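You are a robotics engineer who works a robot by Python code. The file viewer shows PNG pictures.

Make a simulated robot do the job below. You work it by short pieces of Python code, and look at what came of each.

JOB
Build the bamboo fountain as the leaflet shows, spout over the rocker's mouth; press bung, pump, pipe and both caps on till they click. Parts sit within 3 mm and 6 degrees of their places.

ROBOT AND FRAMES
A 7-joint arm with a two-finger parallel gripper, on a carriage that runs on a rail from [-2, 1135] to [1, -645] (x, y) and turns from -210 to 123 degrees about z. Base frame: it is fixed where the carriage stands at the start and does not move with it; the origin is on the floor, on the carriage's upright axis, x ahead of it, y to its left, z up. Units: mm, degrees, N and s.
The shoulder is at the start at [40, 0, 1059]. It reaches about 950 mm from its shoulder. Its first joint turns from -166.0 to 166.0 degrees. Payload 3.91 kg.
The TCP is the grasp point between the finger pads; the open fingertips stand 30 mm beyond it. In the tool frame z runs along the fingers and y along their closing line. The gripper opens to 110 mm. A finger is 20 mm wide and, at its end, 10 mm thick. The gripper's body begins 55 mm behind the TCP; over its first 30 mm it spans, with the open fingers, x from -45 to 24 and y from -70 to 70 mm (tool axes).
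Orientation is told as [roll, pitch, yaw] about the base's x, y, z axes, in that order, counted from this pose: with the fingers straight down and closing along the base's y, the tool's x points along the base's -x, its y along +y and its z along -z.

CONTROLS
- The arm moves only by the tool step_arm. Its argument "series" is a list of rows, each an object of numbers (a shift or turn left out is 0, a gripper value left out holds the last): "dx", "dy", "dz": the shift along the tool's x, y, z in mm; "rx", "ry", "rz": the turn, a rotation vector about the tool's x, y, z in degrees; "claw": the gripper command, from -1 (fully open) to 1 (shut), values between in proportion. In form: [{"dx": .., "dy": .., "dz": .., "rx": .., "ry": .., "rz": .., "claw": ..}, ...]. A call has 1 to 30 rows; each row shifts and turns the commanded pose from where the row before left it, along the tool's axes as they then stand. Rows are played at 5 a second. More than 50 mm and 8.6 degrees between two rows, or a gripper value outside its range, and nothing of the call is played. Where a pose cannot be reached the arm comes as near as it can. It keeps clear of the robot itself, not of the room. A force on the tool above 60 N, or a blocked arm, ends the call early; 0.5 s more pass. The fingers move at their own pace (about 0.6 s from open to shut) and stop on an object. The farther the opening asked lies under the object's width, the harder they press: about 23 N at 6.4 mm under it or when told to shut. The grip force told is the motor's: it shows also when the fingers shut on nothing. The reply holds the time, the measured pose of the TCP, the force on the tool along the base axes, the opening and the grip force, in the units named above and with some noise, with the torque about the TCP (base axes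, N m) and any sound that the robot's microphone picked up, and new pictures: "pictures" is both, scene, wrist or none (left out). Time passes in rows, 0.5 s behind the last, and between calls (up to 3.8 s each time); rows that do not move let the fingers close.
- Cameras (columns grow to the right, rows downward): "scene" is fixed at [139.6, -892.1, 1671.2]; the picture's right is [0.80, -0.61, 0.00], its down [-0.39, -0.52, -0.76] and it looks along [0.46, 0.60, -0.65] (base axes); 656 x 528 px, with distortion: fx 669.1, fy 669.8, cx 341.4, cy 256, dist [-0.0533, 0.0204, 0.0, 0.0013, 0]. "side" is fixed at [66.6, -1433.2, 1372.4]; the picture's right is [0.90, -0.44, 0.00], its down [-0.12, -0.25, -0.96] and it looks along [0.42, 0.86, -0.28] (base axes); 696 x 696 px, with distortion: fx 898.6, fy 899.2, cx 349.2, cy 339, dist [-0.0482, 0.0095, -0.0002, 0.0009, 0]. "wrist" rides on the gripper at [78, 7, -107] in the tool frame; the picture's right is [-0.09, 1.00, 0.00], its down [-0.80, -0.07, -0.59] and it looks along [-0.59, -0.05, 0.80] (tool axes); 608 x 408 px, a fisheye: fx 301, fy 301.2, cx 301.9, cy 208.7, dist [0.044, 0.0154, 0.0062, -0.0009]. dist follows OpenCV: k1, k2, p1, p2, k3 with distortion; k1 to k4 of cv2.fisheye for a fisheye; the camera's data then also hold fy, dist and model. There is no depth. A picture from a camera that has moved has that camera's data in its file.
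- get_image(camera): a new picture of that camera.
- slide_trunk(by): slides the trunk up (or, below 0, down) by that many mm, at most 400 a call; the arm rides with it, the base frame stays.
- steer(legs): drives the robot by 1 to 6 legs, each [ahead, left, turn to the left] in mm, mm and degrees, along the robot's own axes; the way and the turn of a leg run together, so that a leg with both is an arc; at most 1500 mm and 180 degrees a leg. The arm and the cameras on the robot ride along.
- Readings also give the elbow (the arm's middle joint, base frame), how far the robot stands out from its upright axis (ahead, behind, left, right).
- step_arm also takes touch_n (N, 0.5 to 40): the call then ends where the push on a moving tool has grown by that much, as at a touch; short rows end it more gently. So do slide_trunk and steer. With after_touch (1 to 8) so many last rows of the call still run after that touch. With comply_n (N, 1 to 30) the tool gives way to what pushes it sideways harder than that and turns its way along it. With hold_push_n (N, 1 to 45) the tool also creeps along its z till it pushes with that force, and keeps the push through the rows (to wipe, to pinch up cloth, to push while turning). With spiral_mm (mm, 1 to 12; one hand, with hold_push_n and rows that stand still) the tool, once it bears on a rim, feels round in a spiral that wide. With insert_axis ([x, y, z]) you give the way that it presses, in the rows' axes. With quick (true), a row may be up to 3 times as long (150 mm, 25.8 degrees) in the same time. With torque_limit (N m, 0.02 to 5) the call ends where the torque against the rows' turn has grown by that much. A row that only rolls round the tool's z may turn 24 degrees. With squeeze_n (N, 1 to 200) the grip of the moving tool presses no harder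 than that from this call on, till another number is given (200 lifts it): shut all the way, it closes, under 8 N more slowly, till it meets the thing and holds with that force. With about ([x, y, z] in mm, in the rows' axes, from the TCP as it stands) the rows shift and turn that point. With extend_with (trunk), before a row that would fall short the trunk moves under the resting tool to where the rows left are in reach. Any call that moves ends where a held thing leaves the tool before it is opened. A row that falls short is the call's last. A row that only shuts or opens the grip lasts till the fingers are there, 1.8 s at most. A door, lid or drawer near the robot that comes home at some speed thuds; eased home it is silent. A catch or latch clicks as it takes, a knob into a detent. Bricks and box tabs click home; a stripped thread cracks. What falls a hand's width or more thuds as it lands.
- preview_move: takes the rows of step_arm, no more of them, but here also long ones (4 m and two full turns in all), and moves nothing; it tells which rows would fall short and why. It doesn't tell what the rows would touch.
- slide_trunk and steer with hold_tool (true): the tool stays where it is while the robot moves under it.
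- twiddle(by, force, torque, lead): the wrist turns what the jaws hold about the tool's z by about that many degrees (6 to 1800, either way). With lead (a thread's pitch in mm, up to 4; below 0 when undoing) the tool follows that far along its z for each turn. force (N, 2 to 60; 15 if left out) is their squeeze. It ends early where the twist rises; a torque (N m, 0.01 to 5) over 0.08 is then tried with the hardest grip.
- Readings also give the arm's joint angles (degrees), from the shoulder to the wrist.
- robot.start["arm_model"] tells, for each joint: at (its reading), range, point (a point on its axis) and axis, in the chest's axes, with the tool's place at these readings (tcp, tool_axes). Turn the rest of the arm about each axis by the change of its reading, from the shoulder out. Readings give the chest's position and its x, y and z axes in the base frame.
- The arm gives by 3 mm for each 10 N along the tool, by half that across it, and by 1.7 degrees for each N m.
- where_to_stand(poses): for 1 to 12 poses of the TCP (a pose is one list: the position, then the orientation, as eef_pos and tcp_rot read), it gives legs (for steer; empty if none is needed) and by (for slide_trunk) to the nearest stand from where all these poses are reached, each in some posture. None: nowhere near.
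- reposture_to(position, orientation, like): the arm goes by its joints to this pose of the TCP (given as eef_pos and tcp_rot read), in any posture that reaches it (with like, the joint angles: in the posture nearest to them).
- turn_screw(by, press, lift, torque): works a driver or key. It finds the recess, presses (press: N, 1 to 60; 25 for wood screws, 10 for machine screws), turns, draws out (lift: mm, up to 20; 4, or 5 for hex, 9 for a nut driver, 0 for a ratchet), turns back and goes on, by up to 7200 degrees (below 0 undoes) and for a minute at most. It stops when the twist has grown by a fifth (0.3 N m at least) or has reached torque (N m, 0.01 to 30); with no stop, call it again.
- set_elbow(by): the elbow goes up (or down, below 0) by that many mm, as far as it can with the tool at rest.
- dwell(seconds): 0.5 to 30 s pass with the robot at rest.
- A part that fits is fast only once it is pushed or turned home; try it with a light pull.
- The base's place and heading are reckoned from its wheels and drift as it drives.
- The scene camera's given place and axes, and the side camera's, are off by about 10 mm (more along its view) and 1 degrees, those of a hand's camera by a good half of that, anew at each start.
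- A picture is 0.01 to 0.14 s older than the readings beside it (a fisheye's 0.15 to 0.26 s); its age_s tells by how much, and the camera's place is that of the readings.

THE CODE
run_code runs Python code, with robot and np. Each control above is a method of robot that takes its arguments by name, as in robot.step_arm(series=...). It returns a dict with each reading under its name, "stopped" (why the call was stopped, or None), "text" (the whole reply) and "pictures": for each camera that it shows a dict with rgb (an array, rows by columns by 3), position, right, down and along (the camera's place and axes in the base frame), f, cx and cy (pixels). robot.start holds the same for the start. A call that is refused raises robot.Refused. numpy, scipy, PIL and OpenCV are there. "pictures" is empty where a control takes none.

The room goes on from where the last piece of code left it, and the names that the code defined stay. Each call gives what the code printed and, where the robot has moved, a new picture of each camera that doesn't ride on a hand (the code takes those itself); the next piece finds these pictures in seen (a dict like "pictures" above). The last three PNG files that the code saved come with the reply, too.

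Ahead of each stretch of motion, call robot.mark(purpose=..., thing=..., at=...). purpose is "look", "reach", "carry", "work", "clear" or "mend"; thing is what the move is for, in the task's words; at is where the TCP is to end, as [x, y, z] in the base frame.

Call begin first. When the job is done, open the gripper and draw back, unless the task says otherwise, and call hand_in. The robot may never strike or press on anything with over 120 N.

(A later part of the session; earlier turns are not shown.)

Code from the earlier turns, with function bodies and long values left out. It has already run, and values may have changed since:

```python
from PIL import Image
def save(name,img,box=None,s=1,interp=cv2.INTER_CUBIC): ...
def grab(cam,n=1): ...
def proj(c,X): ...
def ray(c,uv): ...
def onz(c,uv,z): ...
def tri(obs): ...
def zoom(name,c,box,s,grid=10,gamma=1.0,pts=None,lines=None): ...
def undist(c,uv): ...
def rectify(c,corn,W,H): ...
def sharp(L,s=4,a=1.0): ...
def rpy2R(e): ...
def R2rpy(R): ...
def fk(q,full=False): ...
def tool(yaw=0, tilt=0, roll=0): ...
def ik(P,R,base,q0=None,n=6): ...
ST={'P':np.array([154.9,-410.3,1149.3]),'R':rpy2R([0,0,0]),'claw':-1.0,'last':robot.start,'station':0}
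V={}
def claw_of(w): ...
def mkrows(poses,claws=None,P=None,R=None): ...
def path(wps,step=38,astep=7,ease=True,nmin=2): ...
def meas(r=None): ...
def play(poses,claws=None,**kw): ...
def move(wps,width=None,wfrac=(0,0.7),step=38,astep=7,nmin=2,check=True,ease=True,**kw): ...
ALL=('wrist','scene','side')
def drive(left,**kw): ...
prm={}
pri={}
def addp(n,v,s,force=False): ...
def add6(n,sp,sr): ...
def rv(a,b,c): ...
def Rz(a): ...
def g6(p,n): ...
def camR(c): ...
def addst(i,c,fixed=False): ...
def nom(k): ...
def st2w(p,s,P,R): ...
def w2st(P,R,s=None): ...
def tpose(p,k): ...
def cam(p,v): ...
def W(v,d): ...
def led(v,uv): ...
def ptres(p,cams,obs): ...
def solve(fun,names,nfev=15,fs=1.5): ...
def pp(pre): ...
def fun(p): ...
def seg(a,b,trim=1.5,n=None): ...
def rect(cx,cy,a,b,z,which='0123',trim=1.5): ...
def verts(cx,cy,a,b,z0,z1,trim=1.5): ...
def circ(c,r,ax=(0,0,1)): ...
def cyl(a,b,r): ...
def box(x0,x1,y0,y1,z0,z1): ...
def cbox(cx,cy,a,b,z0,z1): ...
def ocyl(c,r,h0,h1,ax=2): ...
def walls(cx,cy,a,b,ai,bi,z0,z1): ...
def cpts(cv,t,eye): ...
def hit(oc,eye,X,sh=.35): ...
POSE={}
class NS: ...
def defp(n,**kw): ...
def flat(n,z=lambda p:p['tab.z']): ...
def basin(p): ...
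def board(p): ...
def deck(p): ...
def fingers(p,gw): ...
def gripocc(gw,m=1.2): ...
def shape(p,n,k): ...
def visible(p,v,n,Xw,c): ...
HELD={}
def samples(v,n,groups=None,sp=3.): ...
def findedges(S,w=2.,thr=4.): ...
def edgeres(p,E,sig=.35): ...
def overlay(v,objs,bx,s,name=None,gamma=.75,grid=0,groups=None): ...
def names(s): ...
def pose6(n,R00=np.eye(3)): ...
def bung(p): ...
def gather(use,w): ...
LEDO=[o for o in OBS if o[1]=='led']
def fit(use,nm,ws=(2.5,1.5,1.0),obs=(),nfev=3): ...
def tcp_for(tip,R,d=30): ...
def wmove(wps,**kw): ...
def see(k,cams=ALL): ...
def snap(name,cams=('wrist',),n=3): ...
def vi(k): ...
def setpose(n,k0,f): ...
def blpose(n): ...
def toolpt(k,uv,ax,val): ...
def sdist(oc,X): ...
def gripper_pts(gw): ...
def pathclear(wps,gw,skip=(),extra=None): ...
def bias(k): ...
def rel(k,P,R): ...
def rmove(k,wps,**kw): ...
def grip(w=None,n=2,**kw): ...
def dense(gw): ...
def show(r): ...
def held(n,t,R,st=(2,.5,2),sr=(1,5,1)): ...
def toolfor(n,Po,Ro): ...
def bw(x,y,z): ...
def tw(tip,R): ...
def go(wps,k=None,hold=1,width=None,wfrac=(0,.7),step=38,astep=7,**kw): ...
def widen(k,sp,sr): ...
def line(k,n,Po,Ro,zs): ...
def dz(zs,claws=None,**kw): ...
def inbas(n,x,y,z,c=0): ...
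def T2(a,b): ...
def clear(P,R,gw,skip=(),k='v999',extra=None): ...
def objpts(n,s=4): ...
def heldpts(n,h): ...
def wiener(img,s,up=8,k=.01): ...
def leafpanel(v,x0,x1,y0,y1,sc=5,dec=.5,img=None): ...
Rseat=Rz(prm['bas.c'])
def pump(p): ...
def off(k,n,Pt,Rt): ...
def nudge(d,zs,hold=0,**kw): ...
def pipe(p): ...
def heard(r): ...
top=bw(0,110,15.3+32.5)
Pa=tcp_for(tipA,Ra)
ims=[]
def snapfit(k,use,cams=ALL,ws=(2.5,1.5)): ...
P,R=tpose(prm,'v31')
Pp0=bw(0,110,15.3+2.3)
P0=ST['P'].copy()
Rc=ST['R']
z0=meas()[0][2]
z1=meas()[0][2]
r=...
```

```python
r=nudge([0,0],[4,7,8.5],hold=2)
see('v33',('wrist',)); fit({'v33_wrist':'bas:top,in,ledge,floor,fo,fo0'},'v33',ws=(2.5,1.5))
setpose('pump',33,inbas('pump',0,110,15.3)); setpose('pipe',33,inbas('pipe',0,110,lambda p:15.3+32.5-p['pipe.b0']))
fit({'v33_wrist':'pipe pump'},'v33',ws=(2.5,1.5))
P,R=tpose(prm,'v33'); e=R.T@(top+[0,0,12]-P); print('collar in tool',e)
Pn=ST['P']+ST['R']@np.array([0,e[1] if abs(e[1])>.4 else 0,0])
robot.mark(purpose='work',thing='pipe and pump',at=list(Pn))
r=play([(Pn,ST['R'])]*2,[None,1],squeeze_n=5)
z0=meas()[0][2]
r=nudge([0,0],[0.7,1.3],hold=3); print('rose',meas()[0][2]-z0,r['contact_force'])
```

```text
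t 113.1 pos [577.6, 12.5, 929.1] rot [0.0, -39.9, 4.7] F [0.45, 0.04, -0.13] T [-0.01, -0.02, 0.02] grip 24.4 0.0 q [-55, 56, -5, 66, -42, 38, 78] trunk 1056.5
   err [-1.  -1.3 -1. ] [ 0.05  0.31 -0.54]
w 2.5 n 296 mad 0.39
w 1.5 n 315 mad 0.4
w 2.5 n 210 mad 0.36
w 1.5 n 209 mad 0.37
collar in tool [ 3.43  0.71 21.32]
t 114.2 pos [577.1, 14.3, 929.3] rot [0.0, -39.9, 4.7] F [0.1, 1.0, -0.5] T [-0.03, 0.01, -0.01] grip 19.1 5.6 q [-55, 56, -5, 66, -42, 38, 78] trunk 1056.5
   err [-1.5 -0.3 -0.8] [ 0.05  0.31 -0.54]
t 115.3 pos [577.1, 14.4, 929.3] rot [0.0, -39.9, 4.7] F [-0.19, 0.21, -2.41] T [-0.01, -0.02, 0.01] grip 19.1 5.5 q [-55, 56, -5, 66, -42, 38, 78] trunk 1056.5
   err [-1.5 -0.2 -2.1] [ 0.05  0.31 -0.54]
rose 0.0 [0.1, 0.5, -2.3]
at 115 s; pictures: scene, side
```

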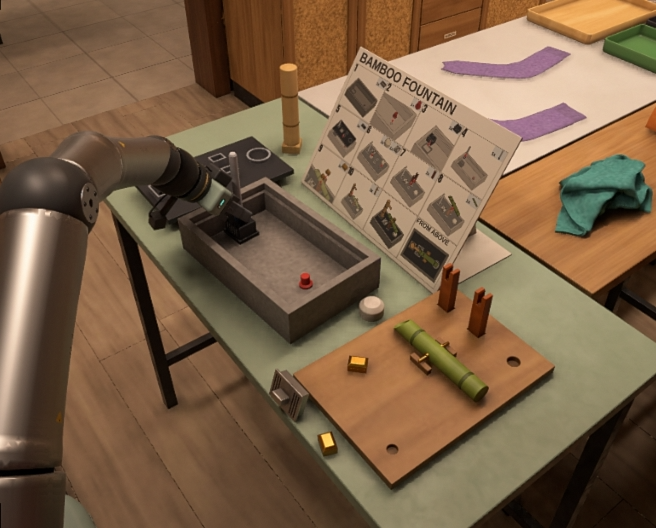

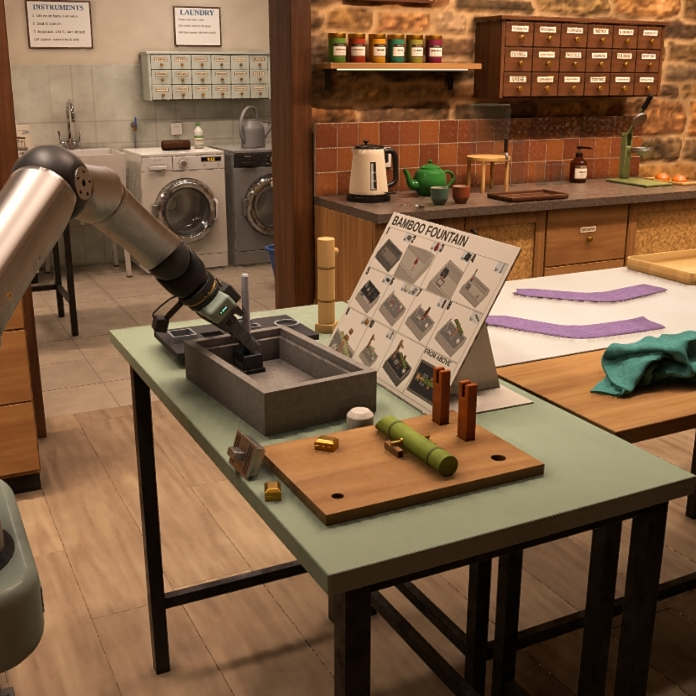

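```python
P0,Rc=ST['P'].copy(),ST['R']
robot.mark(purpose='clear',thing='pipe',at=[500,20,1060])
r=play([(P0+[0,0,-1],Rc)]*2,[claw_of(26),claw_of(30)],squeeze_n=200)
wps=[(P0+[-22,0,32],Rc),(P0+[-62,2,95],tool(3,28)),(np.array([505,40,1070.]),tool(0,10))]
print(pathclear(wps,30))
r=go(wps,hold=0)
robot.mark(purpose='reach',thing='deck',at=[648,200,912])
r=drive(420,hold_tool=True)
```

```text
t 116.0 pos [578.0, 15.5, 929.8] rot [0.0, -39.9, 4.7] F [-1.0, -0.1, -0.6] T [-0.02, 0.02, -0.01] grip 30.1 0.1 q [-55, 56, -5, 66, -42, 38, 78] trunk 1056.6
   err [-0.6  0.9 -0.6] [ 0.05  0.31 -0.54]
{'bas': 2.0, 'pump': 8.9, 'pipe': 4.4}
t 118.0 pos [501.5, 39.0, 1069.0] rot [0.0, -10.0, -0.5] F [0.2, -0.6, 0.1] T [0.02, 0.01, -0.01] grip 30.1 0.1 q [-50, 59, 11, 30, -18, 86, 56] trunk 1056.6
   err [-3.5 -1.  -1. ] [-0.   0.  -0.5]
t 126.7 pos [504.0, 33.3, 1069.2] rot [0.0, -10.0, -0.6] F [-0.1, 0.1, 0.4] T [0.01, -0.01, -0.01] grip 30.1 0.1 q [-12, 13, 7, 108, -6, 50, 23] trunk 1057.1
[-0.7, -101.1, -0.3] [1.0, -103.4, 1057.1] [[1.0, -0.0032, -0.0001], [0.0032, 1.0, 0.0001], [0.0001, -0.0001, 1.0]]
at 127 s; pictures: scene, side
```

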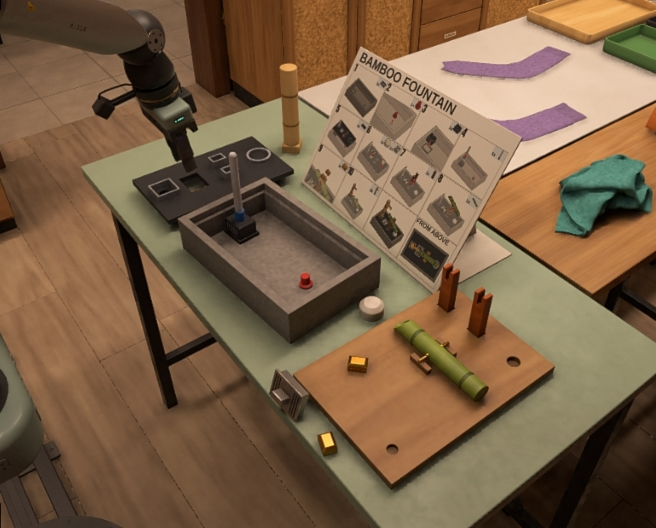

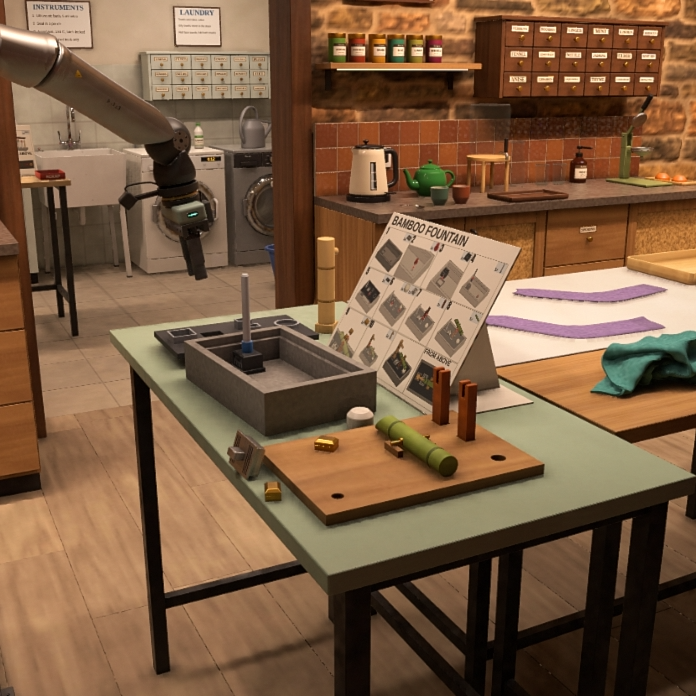

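```python
addst(2,[0,-100,0]); B=np.array([0,-100,1057.])
see('v34')
fit({'v34_wrist':'bas deck'},'st2.x st2.y st2.z v34',ws=(6,4,2.5,1.5)); pp('st2 v34')
defp('pi2',x=(0,1),y=(110,1),z=(41.9,1.5),a=(0,.5),b=(0,.5),c=(0,.01))
def pi2(p,k):
    P,R=POSE['bas'](p,k); t,Q=g6(p,'pi2'); return P+R@t,R@Q
setpose('pipe',33,pi2)
USE2={'v0_scene':'bas brd deck','v0_side':'bas brd deck','v34_scene':'bas brd deck pipe','v34_side':'bas brd deck pipe fin','v34_wrist':'bas deck pipe','v22_wrist':'bas deck','v23_wrist':'bas deck','v14_wrist':'bas brd','v18_wrist':'bas','v2_wrist':'bas brd deck','v1_wrist':'bas brd deck','v21_wrist':'brd','v15_wrist':'brd'}
E=fit(USE2,'scene side st0 st2 v1 v2 v14 v15 v18 v21 v22 v23 v34 tab bas brd deck pi2',ws=(1.5,1.2),obs=LEDO,nfev=2)
pp('scene side st2 v34 tab bas brd deck pi2')
overlay('v34_wrist',['bas','deck','pipe','fin'],(0,0,608,290),3,'a.png')
```

```text
w 6 n 1121 mad 0.37
w 4 n 1113 mad 0.32
w 2.5 n 1110 mad 0.3
w 1.5 n 1102 mad 0.31
st2 x=-1.27(0.56) y=1.59(0.60) c=0.00 z=0.13(0.27)
v34 x=-0.20(0.56) y=0.02(0.60) z=0.52(0.28) a=0.02(0.02) b=-0.04(0.03) c=0.07(0.01)
w 1.5 n 9180 mad 0.21
w 1.2 n 9086 mad 0.2
scene x=3.09(0.69) y=13.30(0.41) z=-11.03(0.60) a=-0.51(0.02) b=-0.09(0.03) c=0.11(0.03)
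side x=-0.55(0.86) y=-8.37(0.76) z=4.05(0.54) a=-0.11(0.02) b=0.12(0.02) c=-0.53(0.03)
st2 x=-0.50(0.62) y=1.03(0.94) c=0.02(0.07) z=0.11(0.27)
v34 x=-0.08(0.56) y=0.01(0.60) z=0.43(0.33) a=0.02(0.02) b=-0.04(0.03) c=-0.00(0.07)
tab z=851.11(0.93)
bas x=597.54(0.23) y=-95.43(0.26) c=5.05(0.03) a=99.71(0.08) b=159.74(0.11) h=69.96(0.91) ai=85.16(0.07) bi=145.03(0.10) al=78.61(0.07) bl=138.75(0.10) hl=54.37(0.91) hf=13.07(0.91) fx=0.03(0.04) fy=110.01(0.08) fa=22.58(0.04) fb=26.58(0.04) fai=19.61(0.04) fbi=23.55(0.05) fh=20.15(0.91) dx=-0.29(0.20) dy=-79.85(0.21) dr=7.42(0.14)
brd x=641.53(0.23) y=-438.71(0.22) c=0.11(0.04) a=164.87(0.15) b=114.96(0.10) h=14.02(0.91)
deck x=630.24(0.33) y=196.11(0.42) c=90.06(0.04) z=29.60(0.91) a=83.96(0.09) b=143.72(0.14) t=11.03(0.18) py=109.85(0.13) pa=23.57(0.04) pai=20.40(0.04) ph=14.46(0.07) pr=11.34(0.07) gy=44.81(0.10) ga=28.66(0.06) gb=20.80(0.05) ux=26.03(0.05) uy=-25.14(0.11) ua=11.79(0.05) ub=15.73(0.06) uai=7.99(0.06) ubi=12.05(0.08) uh=18.37(0.06) ry=-109.93(0.17) rr=26.24(0.10) rri=20.98(0.10) rh=7.58(0.11)
pi2 x=0.17(0.21) y=109.68(0.16) z=40.83(0.91) a=-0.12(0.09) b=-0.19(0.13) c=-0.00(0.01)
at 127 s; pictures: a.png
```

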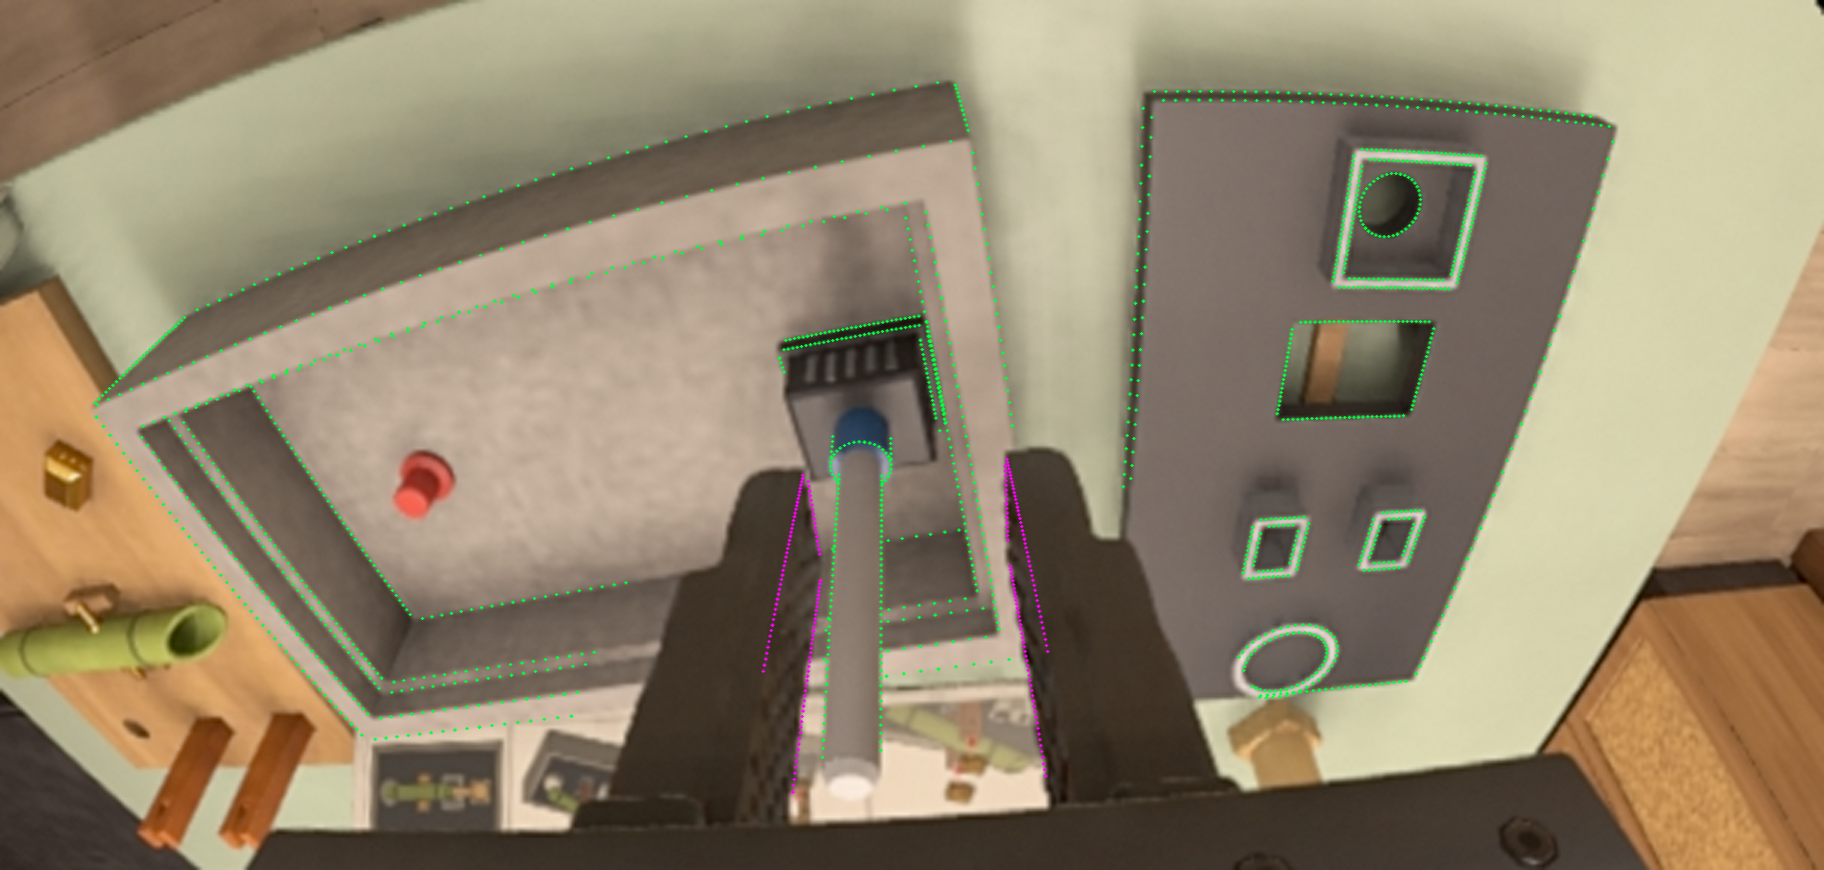

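```python
dzz=prm['tab.z']-849.7; prm['tab.z']=849.7; pri['tab.z']=(849.7,.05)
for k in 'bas.h bas.hl bas.hf bas.fh brd.h deck.z pi2.z'.split(): prm[k]+=dzz
Pd,Rd=POSE['deck'](prm,'v34'); Rg=Rd@tool(-90,0); Pg=tcp_for(Pd+Rd@np.array([0,-18,2.5]),Rg); print(Pg,R2rpy(Rg),clear(Pg,Rg,92))
wps=[(np.array([560,150,1045.]),tool(0,4)),(Pg+[-6,0,70],Rg),(Pg+[0,0,36],Rg)]
print(pathclear(wps,92))
r=go(wps,hold=3,width=92,wfrac=(.3,.8))
see('v35'); fit({'v35_wrist':'deck bas'},'v35',ws=(2.5,1.5)); pp('v35'); print(bias('v35')[0])
overlay('v35_wrist',['bas','deck','fin'],(0,0,608,290),3,'a.png')
```

```text
[648.24 196.13 913.21] [0.   0.   0.06] {'table': 33.5, 'deck': 2.5}
{'deck': 22.0}
t 129.4 pos [647.9, 195.7, 948.5] rot [-0.1, -0.2, 0.2] F [0.17, 0.09, 0.03] T [-0.04, 0.02, 0.02] grip 92.2 0.0 q [-22, 54, 9, 58, -8, 68, 30] trunk 1057.1
   err [-0.9  0.8 -0.6] [-0.1  -0.2   0.16]
w 2.5 n 437 mad 0.38
w 1.5 n 422 mad 0.35
v35 x=0.40(0.07) y=-0.73(0.05) z=0.51(0.08) a=-0.12(0.04) b=-0.06(0.04) c=-0.12(0.02)
[-0.12  0.26 -0.33]
at 129 s; pictures: scene, side, a.png
```

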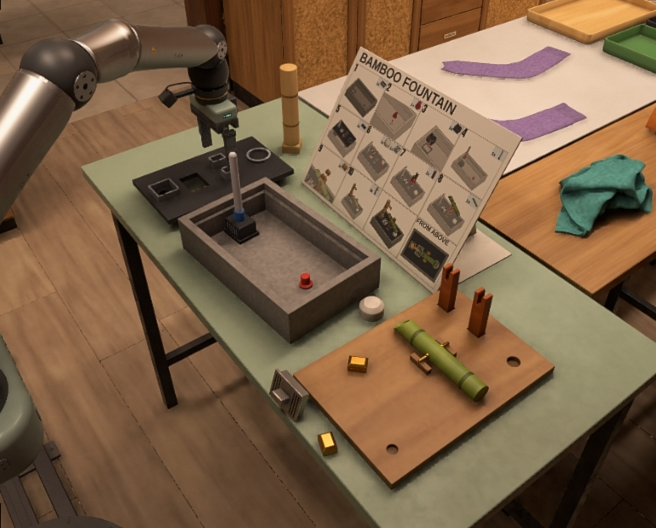

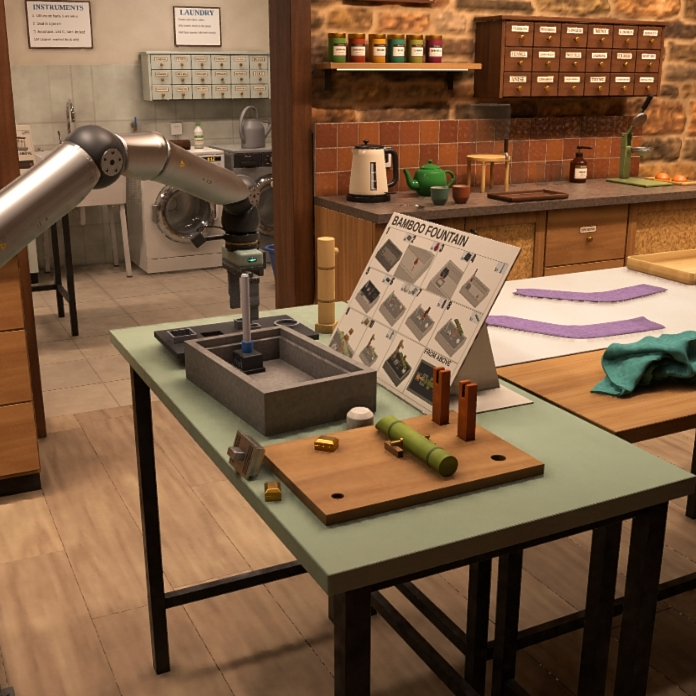

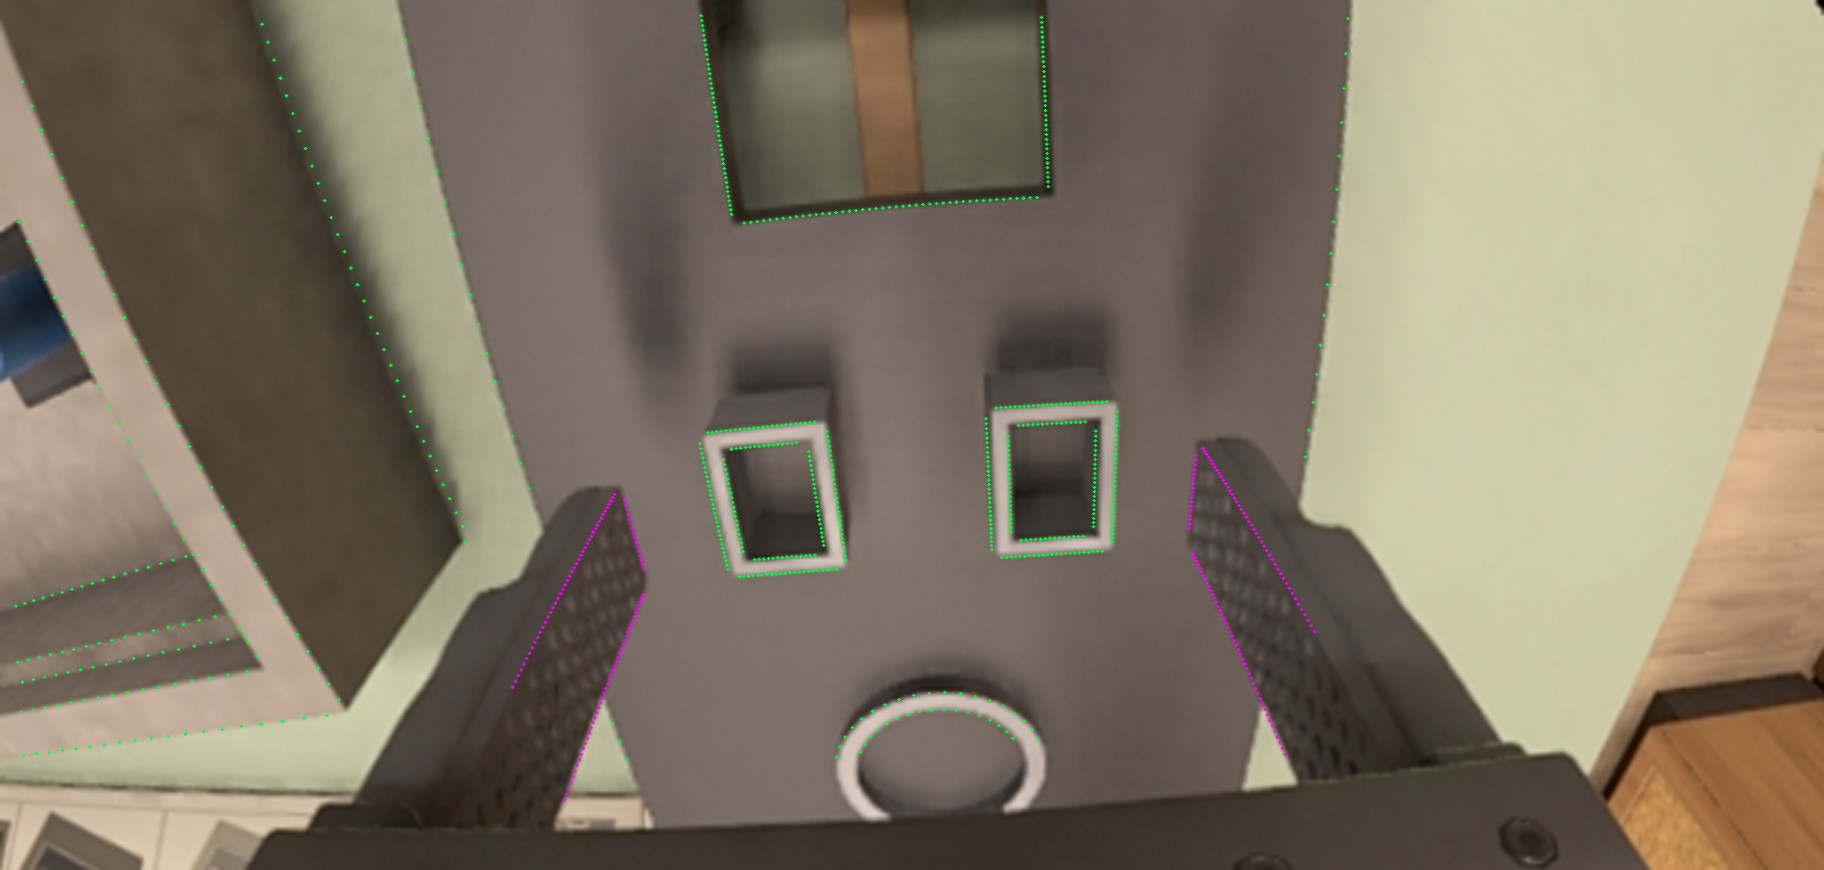

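```python
r=go([(Pg,Rg)],k='v35',hold=0,step=15,width=86,wfrac=(.3,1))
r=grip(None,2)
setpose('deck',36,held('hd',Rg.T@(Pd-Pg),Rg.T@Rd,st=(1.5,1,1),sr=(.5,2,.7)))
Pseat=bw(0,0,prm['bas.hl']+prm['deck.t']); Rseat=Rz(prm['bas.c'])
robot.mark(purpose='carry',thing='deck',at=list(toolfor('hd',Pseat,Rseat)[0]))
r=dz([3,9,18,25,25,25,25])
see('v36'); HELD['v36']='deck'
fit({'v36_wrist':'bas'},'v36',ws=(2.5,1.5))
fit({'v36_wrist':'deck','v36_scene':'deck','v36_side':'deck'},'hd',ws=(3,2,1.5)); pp('v36 hd')
a=overlay('v36_wrist',['bas','deck','fin'],(0,0,608,290),2.5,'a.png')
```

```text
t 130.8 pos [649.1, 195.2, 913.0] rot [0.2, 0.3, 0.2] F [-0.1, -0.9, -0.9] T [-0.04, -0.02, -0.02] grip 86.0 0.1 q [-22, 56, 9, 59, -8, 65, 30] trunk 1057.1
   err [ 0.1  0.6 -0.4] [-0.09  0.11  0.2 ]
t 131.6 pos [649.1, 195.4, 912.9] rot [0.2, 0.3, 0.2] F [0.24, 0.18, -0.15] T [0.01, 0.0, 0.0] grip 74.8 22.9 q [-22, 56, 9, 59, -8, 65, 30] trunk 1057.1
   err [ 0.1  0.8 -0.5] [-0.09  0.11  0.2 ]
t 133.1 pos [649.8, 194.8, 937.3] rot [0.2, 0.2, 0.2] F [-0.32, 0.14, -4.89] T [-0.02, -0.12, 0.0] grip 74.8 23.0 q [-22, 55, 9, 58, -7, 68, 30] trunk 1057.1
   err [ 0.8  0.2 -1.1] [-0.09  0.01  0.2 ]
w 2.5 n 99 mad 0.29
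w 1.5 n 137 mad 0.32
w 3 n 747 mad 0.71
w 2 n 730 mad 0.53
w 1.5 n 698 mad 0.47
v36 x=0.12 y=-0.78 z=1.34 a=0.03 b=0.02 c=-0.02
hd x=18.39(0.04) y=-0.57(0.02) z=32.98(0.05) a=-0.15(0.05) b=-0.34(0.03) c=-0.07(0.04)
at 133 s; pictures: scene, side, a.png
```

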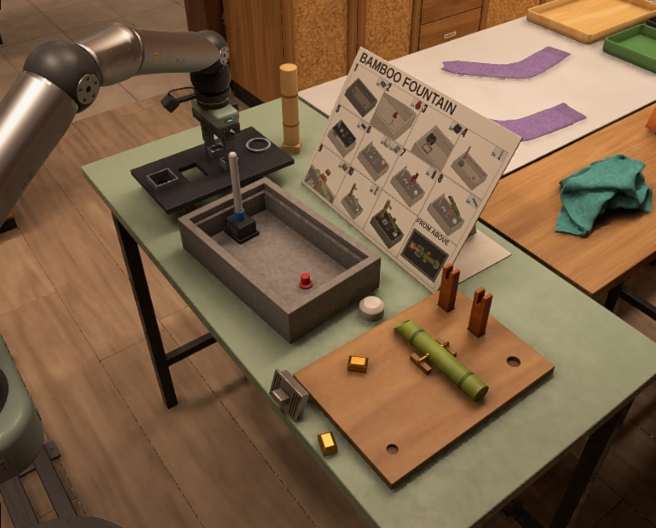

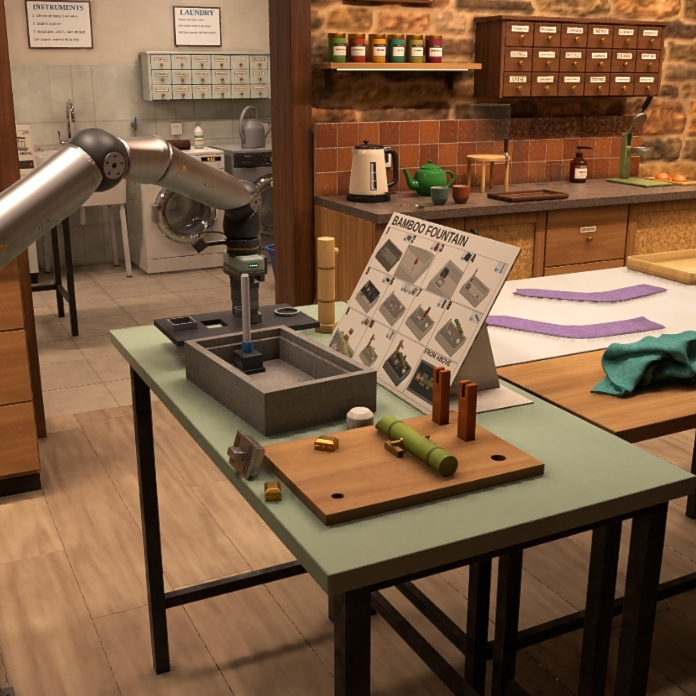

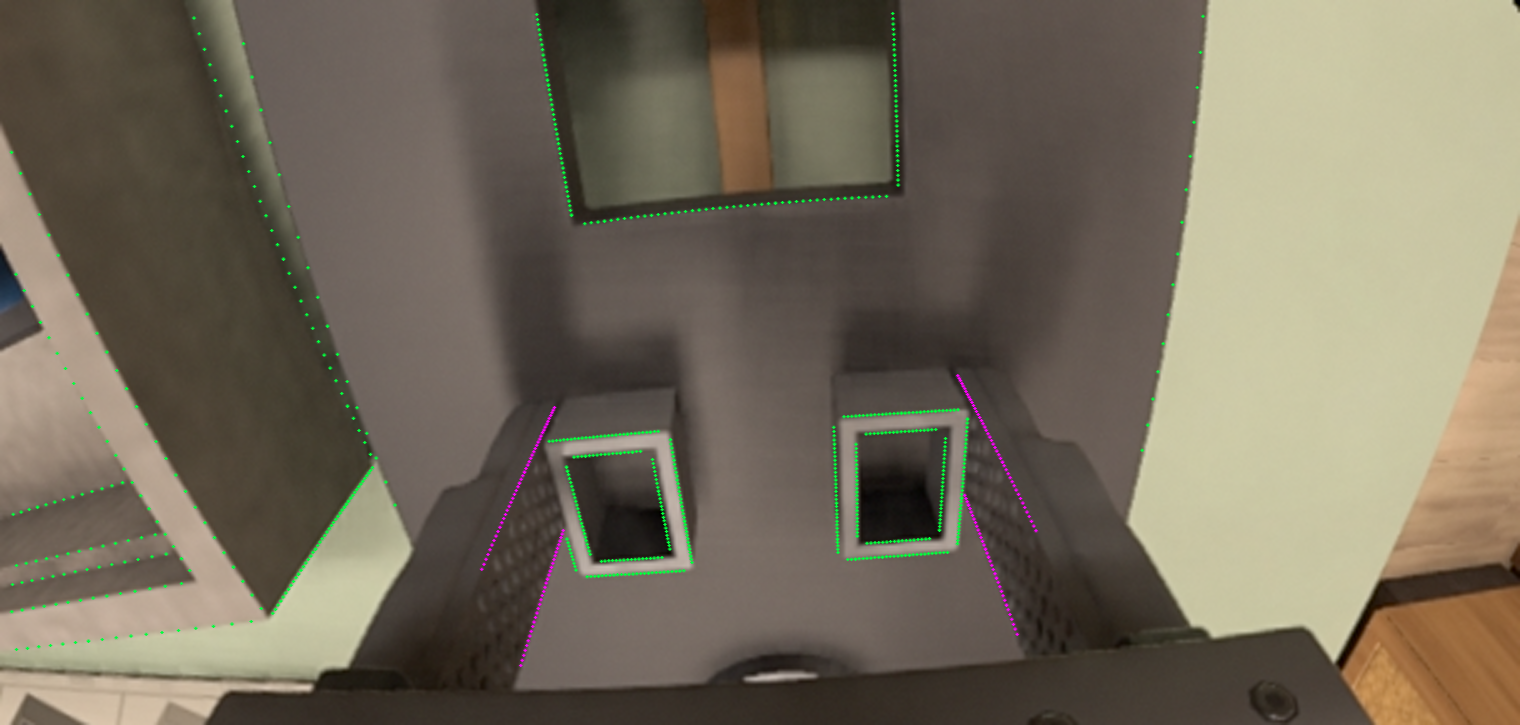

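```python
Pq,Rq=POSE['pipe'](prm,'v36'); ptop=Pq+Rq[:,2]*prm['pipe.h']; print(ptop)
hz=ptop[2]+12+11-Pseat[2]
def dk(x,y,z,c): return toolfor('hd',np.array([x,y,z],float),Rz(c))
wps=[dk(630,196,975,89),dk(627,180,1068,78),dk(612,45,1085,38),toolfor('hd',Pseat+[0,8,hz+12],Rz(7.5)),toolfor('hd',Pseat+[0,0,hz],Rseat)]
HP=heldpts('deck','hd')
print(pathclear(wps,75,skip=('deck',)),pathclear(wps,75,skip=('deck',),extra=HP))
r=go(wps,hold=3,step=30,astep=6)
see('v37'); HELD['v37']='deck'
fit({'v37_wrist':'bas brd'},'v37',ws=(2.5,1.5))
fit({'v37_wrist':'deck bas brd','v37_scene':'deck','v37_side':'deck'},'hd v37',ws=(3,2,1.5)); pp('v37 hd')
d=off('v37','deck',Pseat,Rseat)
Po,Ro=POSE['deck'](prm,'v37'); print('pipe top in deck frame',Ro.T@(ptop-Po))
a=overlay('v37_wrist',['bas','deck','fin'],(0,0,608,290),2.5,'a.png')
a=overlay('v37_scene',['deck','pipe'],(170,80,410,290),4); b=overlay('v37_side',['deck','pipe'],(170,180,410,390),4)
Image.fromarray(np.hstack([a,b])).save('b.png')
```

```text
[ 587.52   14.11 1040.06]
{} {'bas': 39.2, 'leaf': 35.0, 'post': 33.6, 'pipe': 15.0}
t 137.8 pos [601.4, -114.5, 1095.8] rot [-0.2, 0.2, -84.7] F [0.14, 0.4, -5.71] T [-0.1, -0.01, 0.01] grip 74.8 22.8 q [-7, 28, -11, 82, 6, 72, 80] trunk 1057.1
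   err [ 1.1  0.6 -0. ] [-0.14  0.04  0.34]
numpy/_core/fromnumeric.py:3860: RuntimeWarning: Mean of empty slice.
  return _methods._mean(a, axis=axis, dtype=dtype,
numpy/_core/_methods.py:144: RuntimeWarning: invalid value encountered in scalar divide
  ret = ret.dtype.type(ret / rcount)
w 2.5 n 0 mad nan
w 1.5 n 0 mad nan
w 3 n 856 mad 0.39
w 2 n 827 mad 0.3
w 1.5 n 803 mad 0.29
v37 x=1.55(0.13) y=-0.89(0.18) z=0.76(0.12) a=-0.02(0.06) b=0.09(0.06) c=-0.04(0.05)
hd x=18.47(0.05) y=-0.53(0.03) z=32.93(0.07) a=0.01(0.05) b=-0.24(0.06) c=-0.02(0.04)
v37 offset [  1.89  -1.32 146.58] rot [-0.08  0.26  0.23] bias [ 2.11 -1.13  0.05]
pipe top in deck frame [ -1.67 111.36 -22.9 ]
at 138 s; pictures: scene, side, a.png, b.png
```

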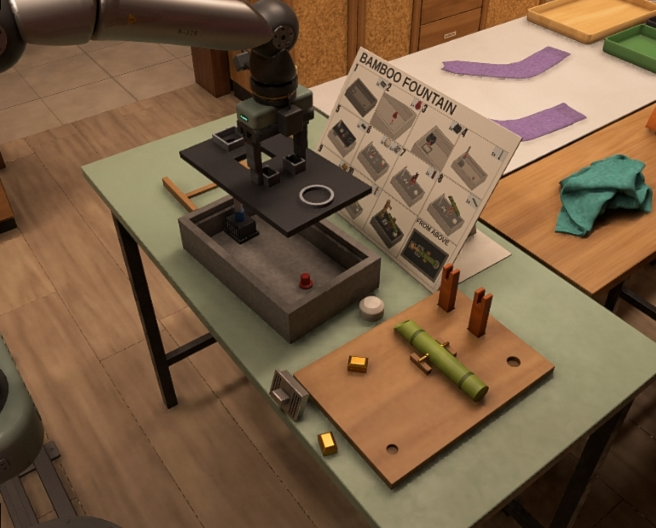

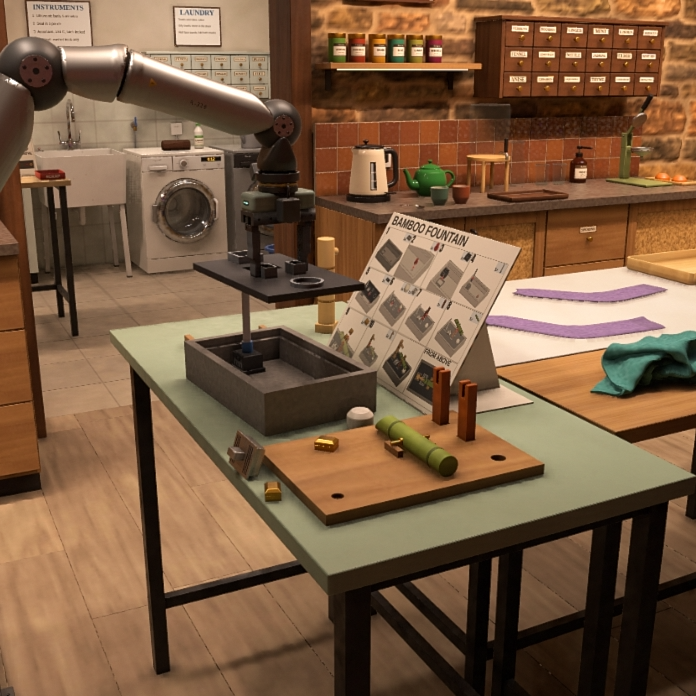

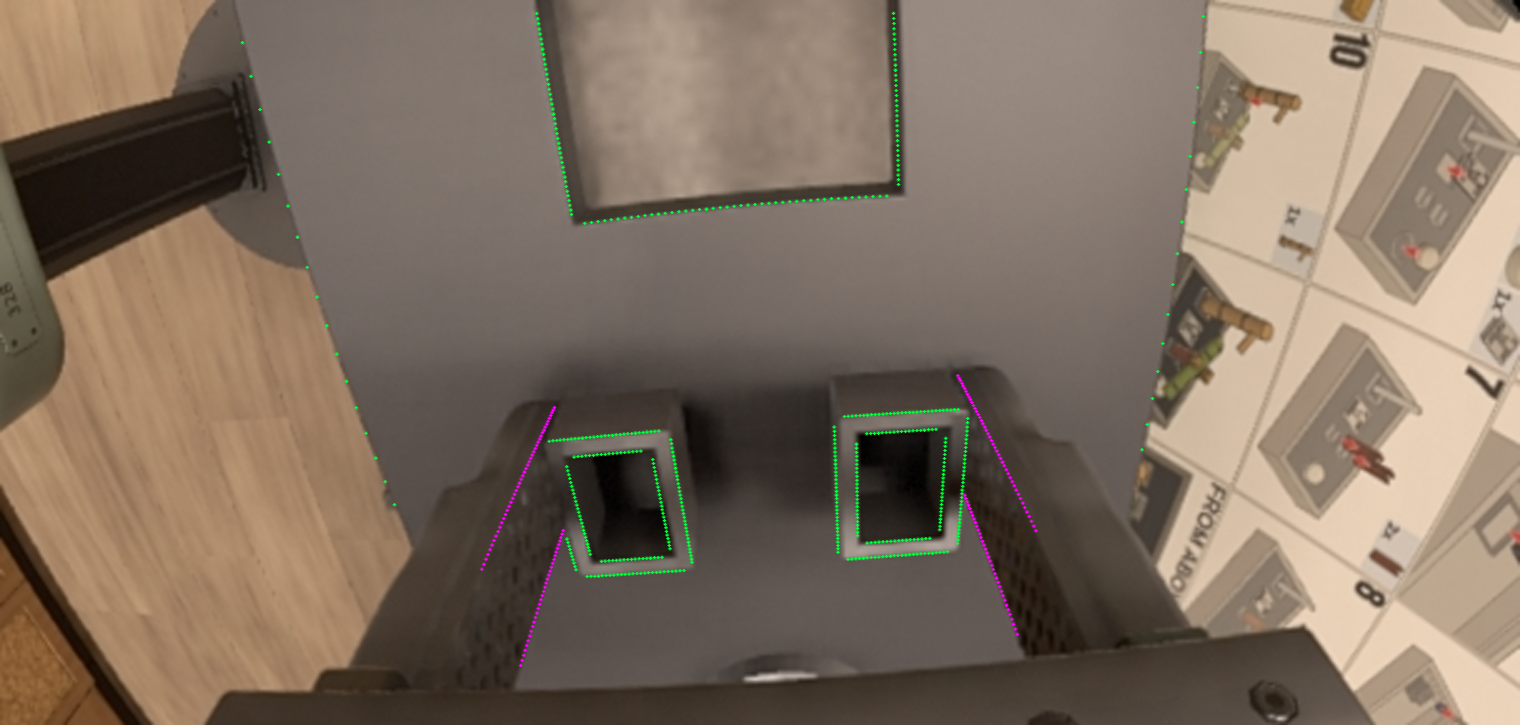

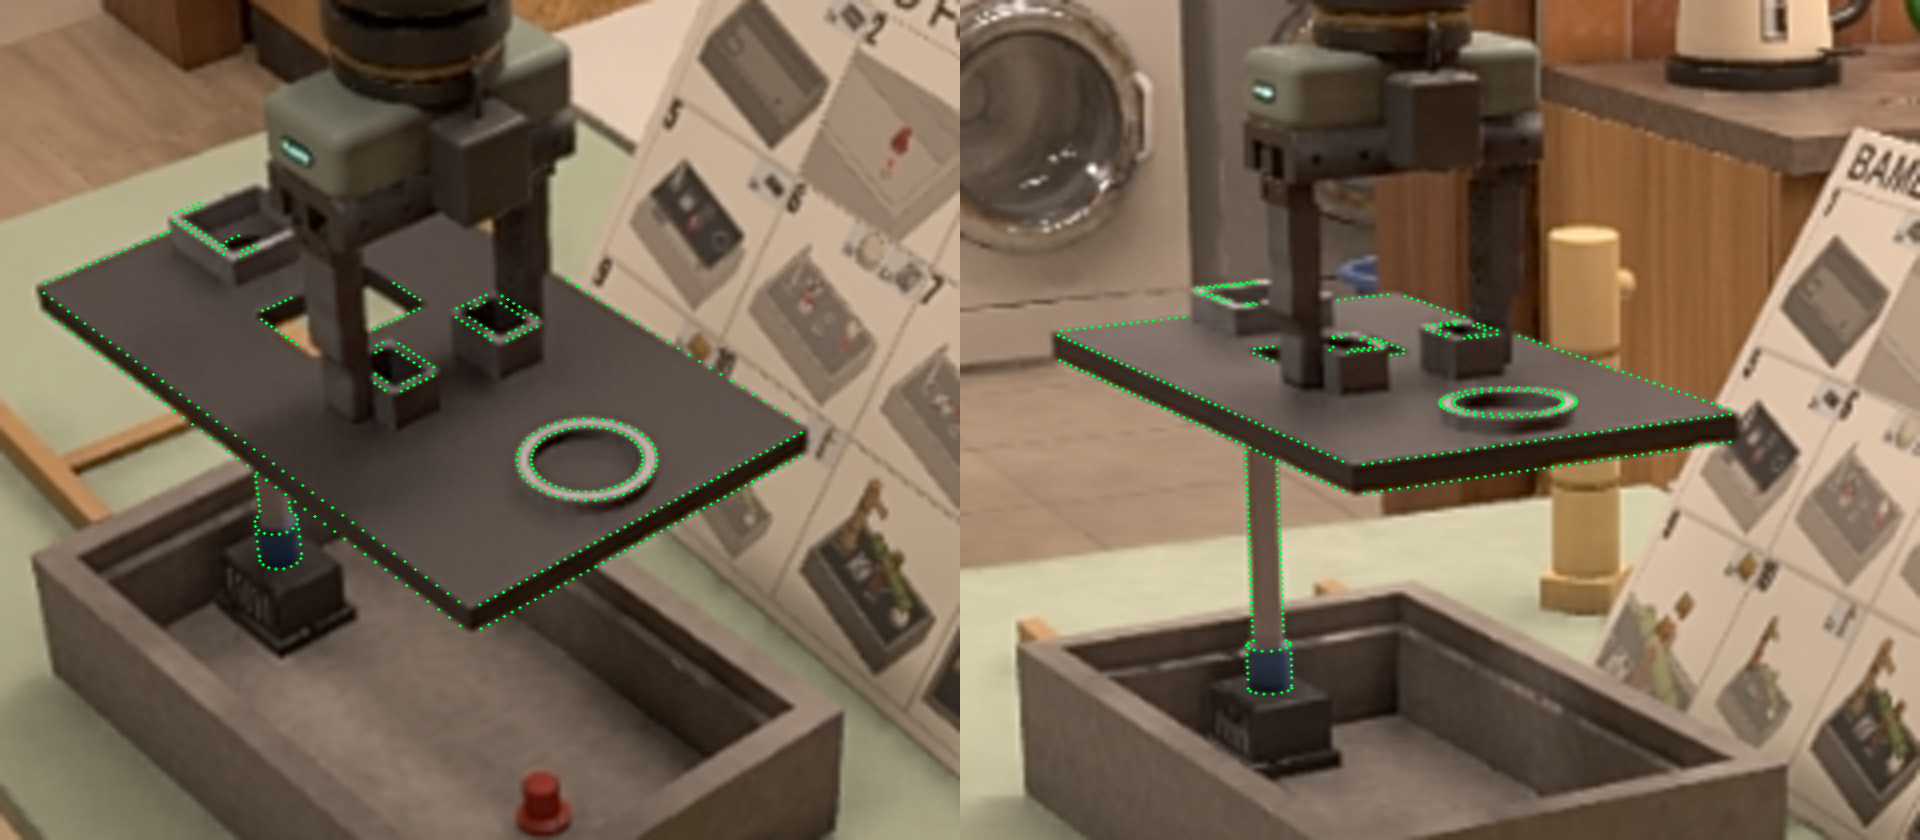

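```python
Pt,Rt=rel('v37',*toolfor('hd',Pseat+[0.3,-0.4,146.5],Rseat))
r=play([(Pt+[0,0,z],Rt) for z in(-3,-8,-14,-22,-30)],touch_n=3.5)
assert not r['stopped']
r=play([(Pt+[0,0,z],Rt) for z in(-38,-54,-72,-90,-106,-118,-124,-126.5,-126.5,-126.5,-126.5)])
see('v38'); HELD['v38']='deck'
widen('v38',1.2,.1)
fit({'v38_wrist':'bas:top,in,ledge,ledge2 brd','v38_scene':'deck','v38_side':'deck'},'v38',ws=(2.5,1.5))
fit({'v38_wrist':'deck bas brd','v38_scene':'deck','v38_side':'deck'},'hd v38',ws=(1.5,1.2)); pp('v38 hd')
d=off('v38','deck',Pseat,Rseat)
a=overlay('v38_wrist',['bas','deck','fin'],(0,0,608,290),2.5,'a.png')
a=overlay('v38_scene',['deck','bas'],(170,150,400,340),4); b=overlay('v38_side',['deck','bas'],(170,250,400,440),4)
Image.fromarray(np.hstack([a,b])).save('b.png')
```

```text
t 139.6 pos [598.3, -113.9, 1065.8] rot [0.2, 0.3, -85.2] F [-0.6, 0.3, -5.0] T [-0.04, -0.01, -0.05] grip 74.8 22.7 q [-7, 28, -11, 85, 6, 67, 80] trunk 1057.1
   err [-0.1  0.5  0.1] [-0.11 -0.1   0.07]
t 141.8 pos [598.1, -114.5, 967.7] rot [0.2, 0.3, -85.2] F [0.37, 0.22, -5.27] T [-0.1, -0.05, -0.01] grip 74.8 22.9 q [-5, 34, -9, 92, 6, 54, 79] trunk 1058.2
   err [-0.3 -0.1 -1.5] [-0.11 -0.1   0.07]
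w 2.5 n 547 mad 0.7
w 1.5 n 520 mad 0.26
w 1.5 n 763 mad 0.3
w 1.2 n 745 mad 0.29
v38 x=2.09(0.10) y=-0.68(0.17) z=1.50(0.08) a=-0.15(0.06) b=0.24(0.05) c=-0.04(0.05)
hd x=18.75(0.04) y=-0.48(0.03) z=32.47(0.06) a=-0.19(0.05) b=-0.17(0.07) c=0.02(0.04)
v38 offset [ 0.31  0.53 20.28] rot [ 0.1  -0.11 -0.3 ] bias [ 2.01 -0.47 -0.14]
at 142 s; pictures: scene, side, a.png, b.png
```

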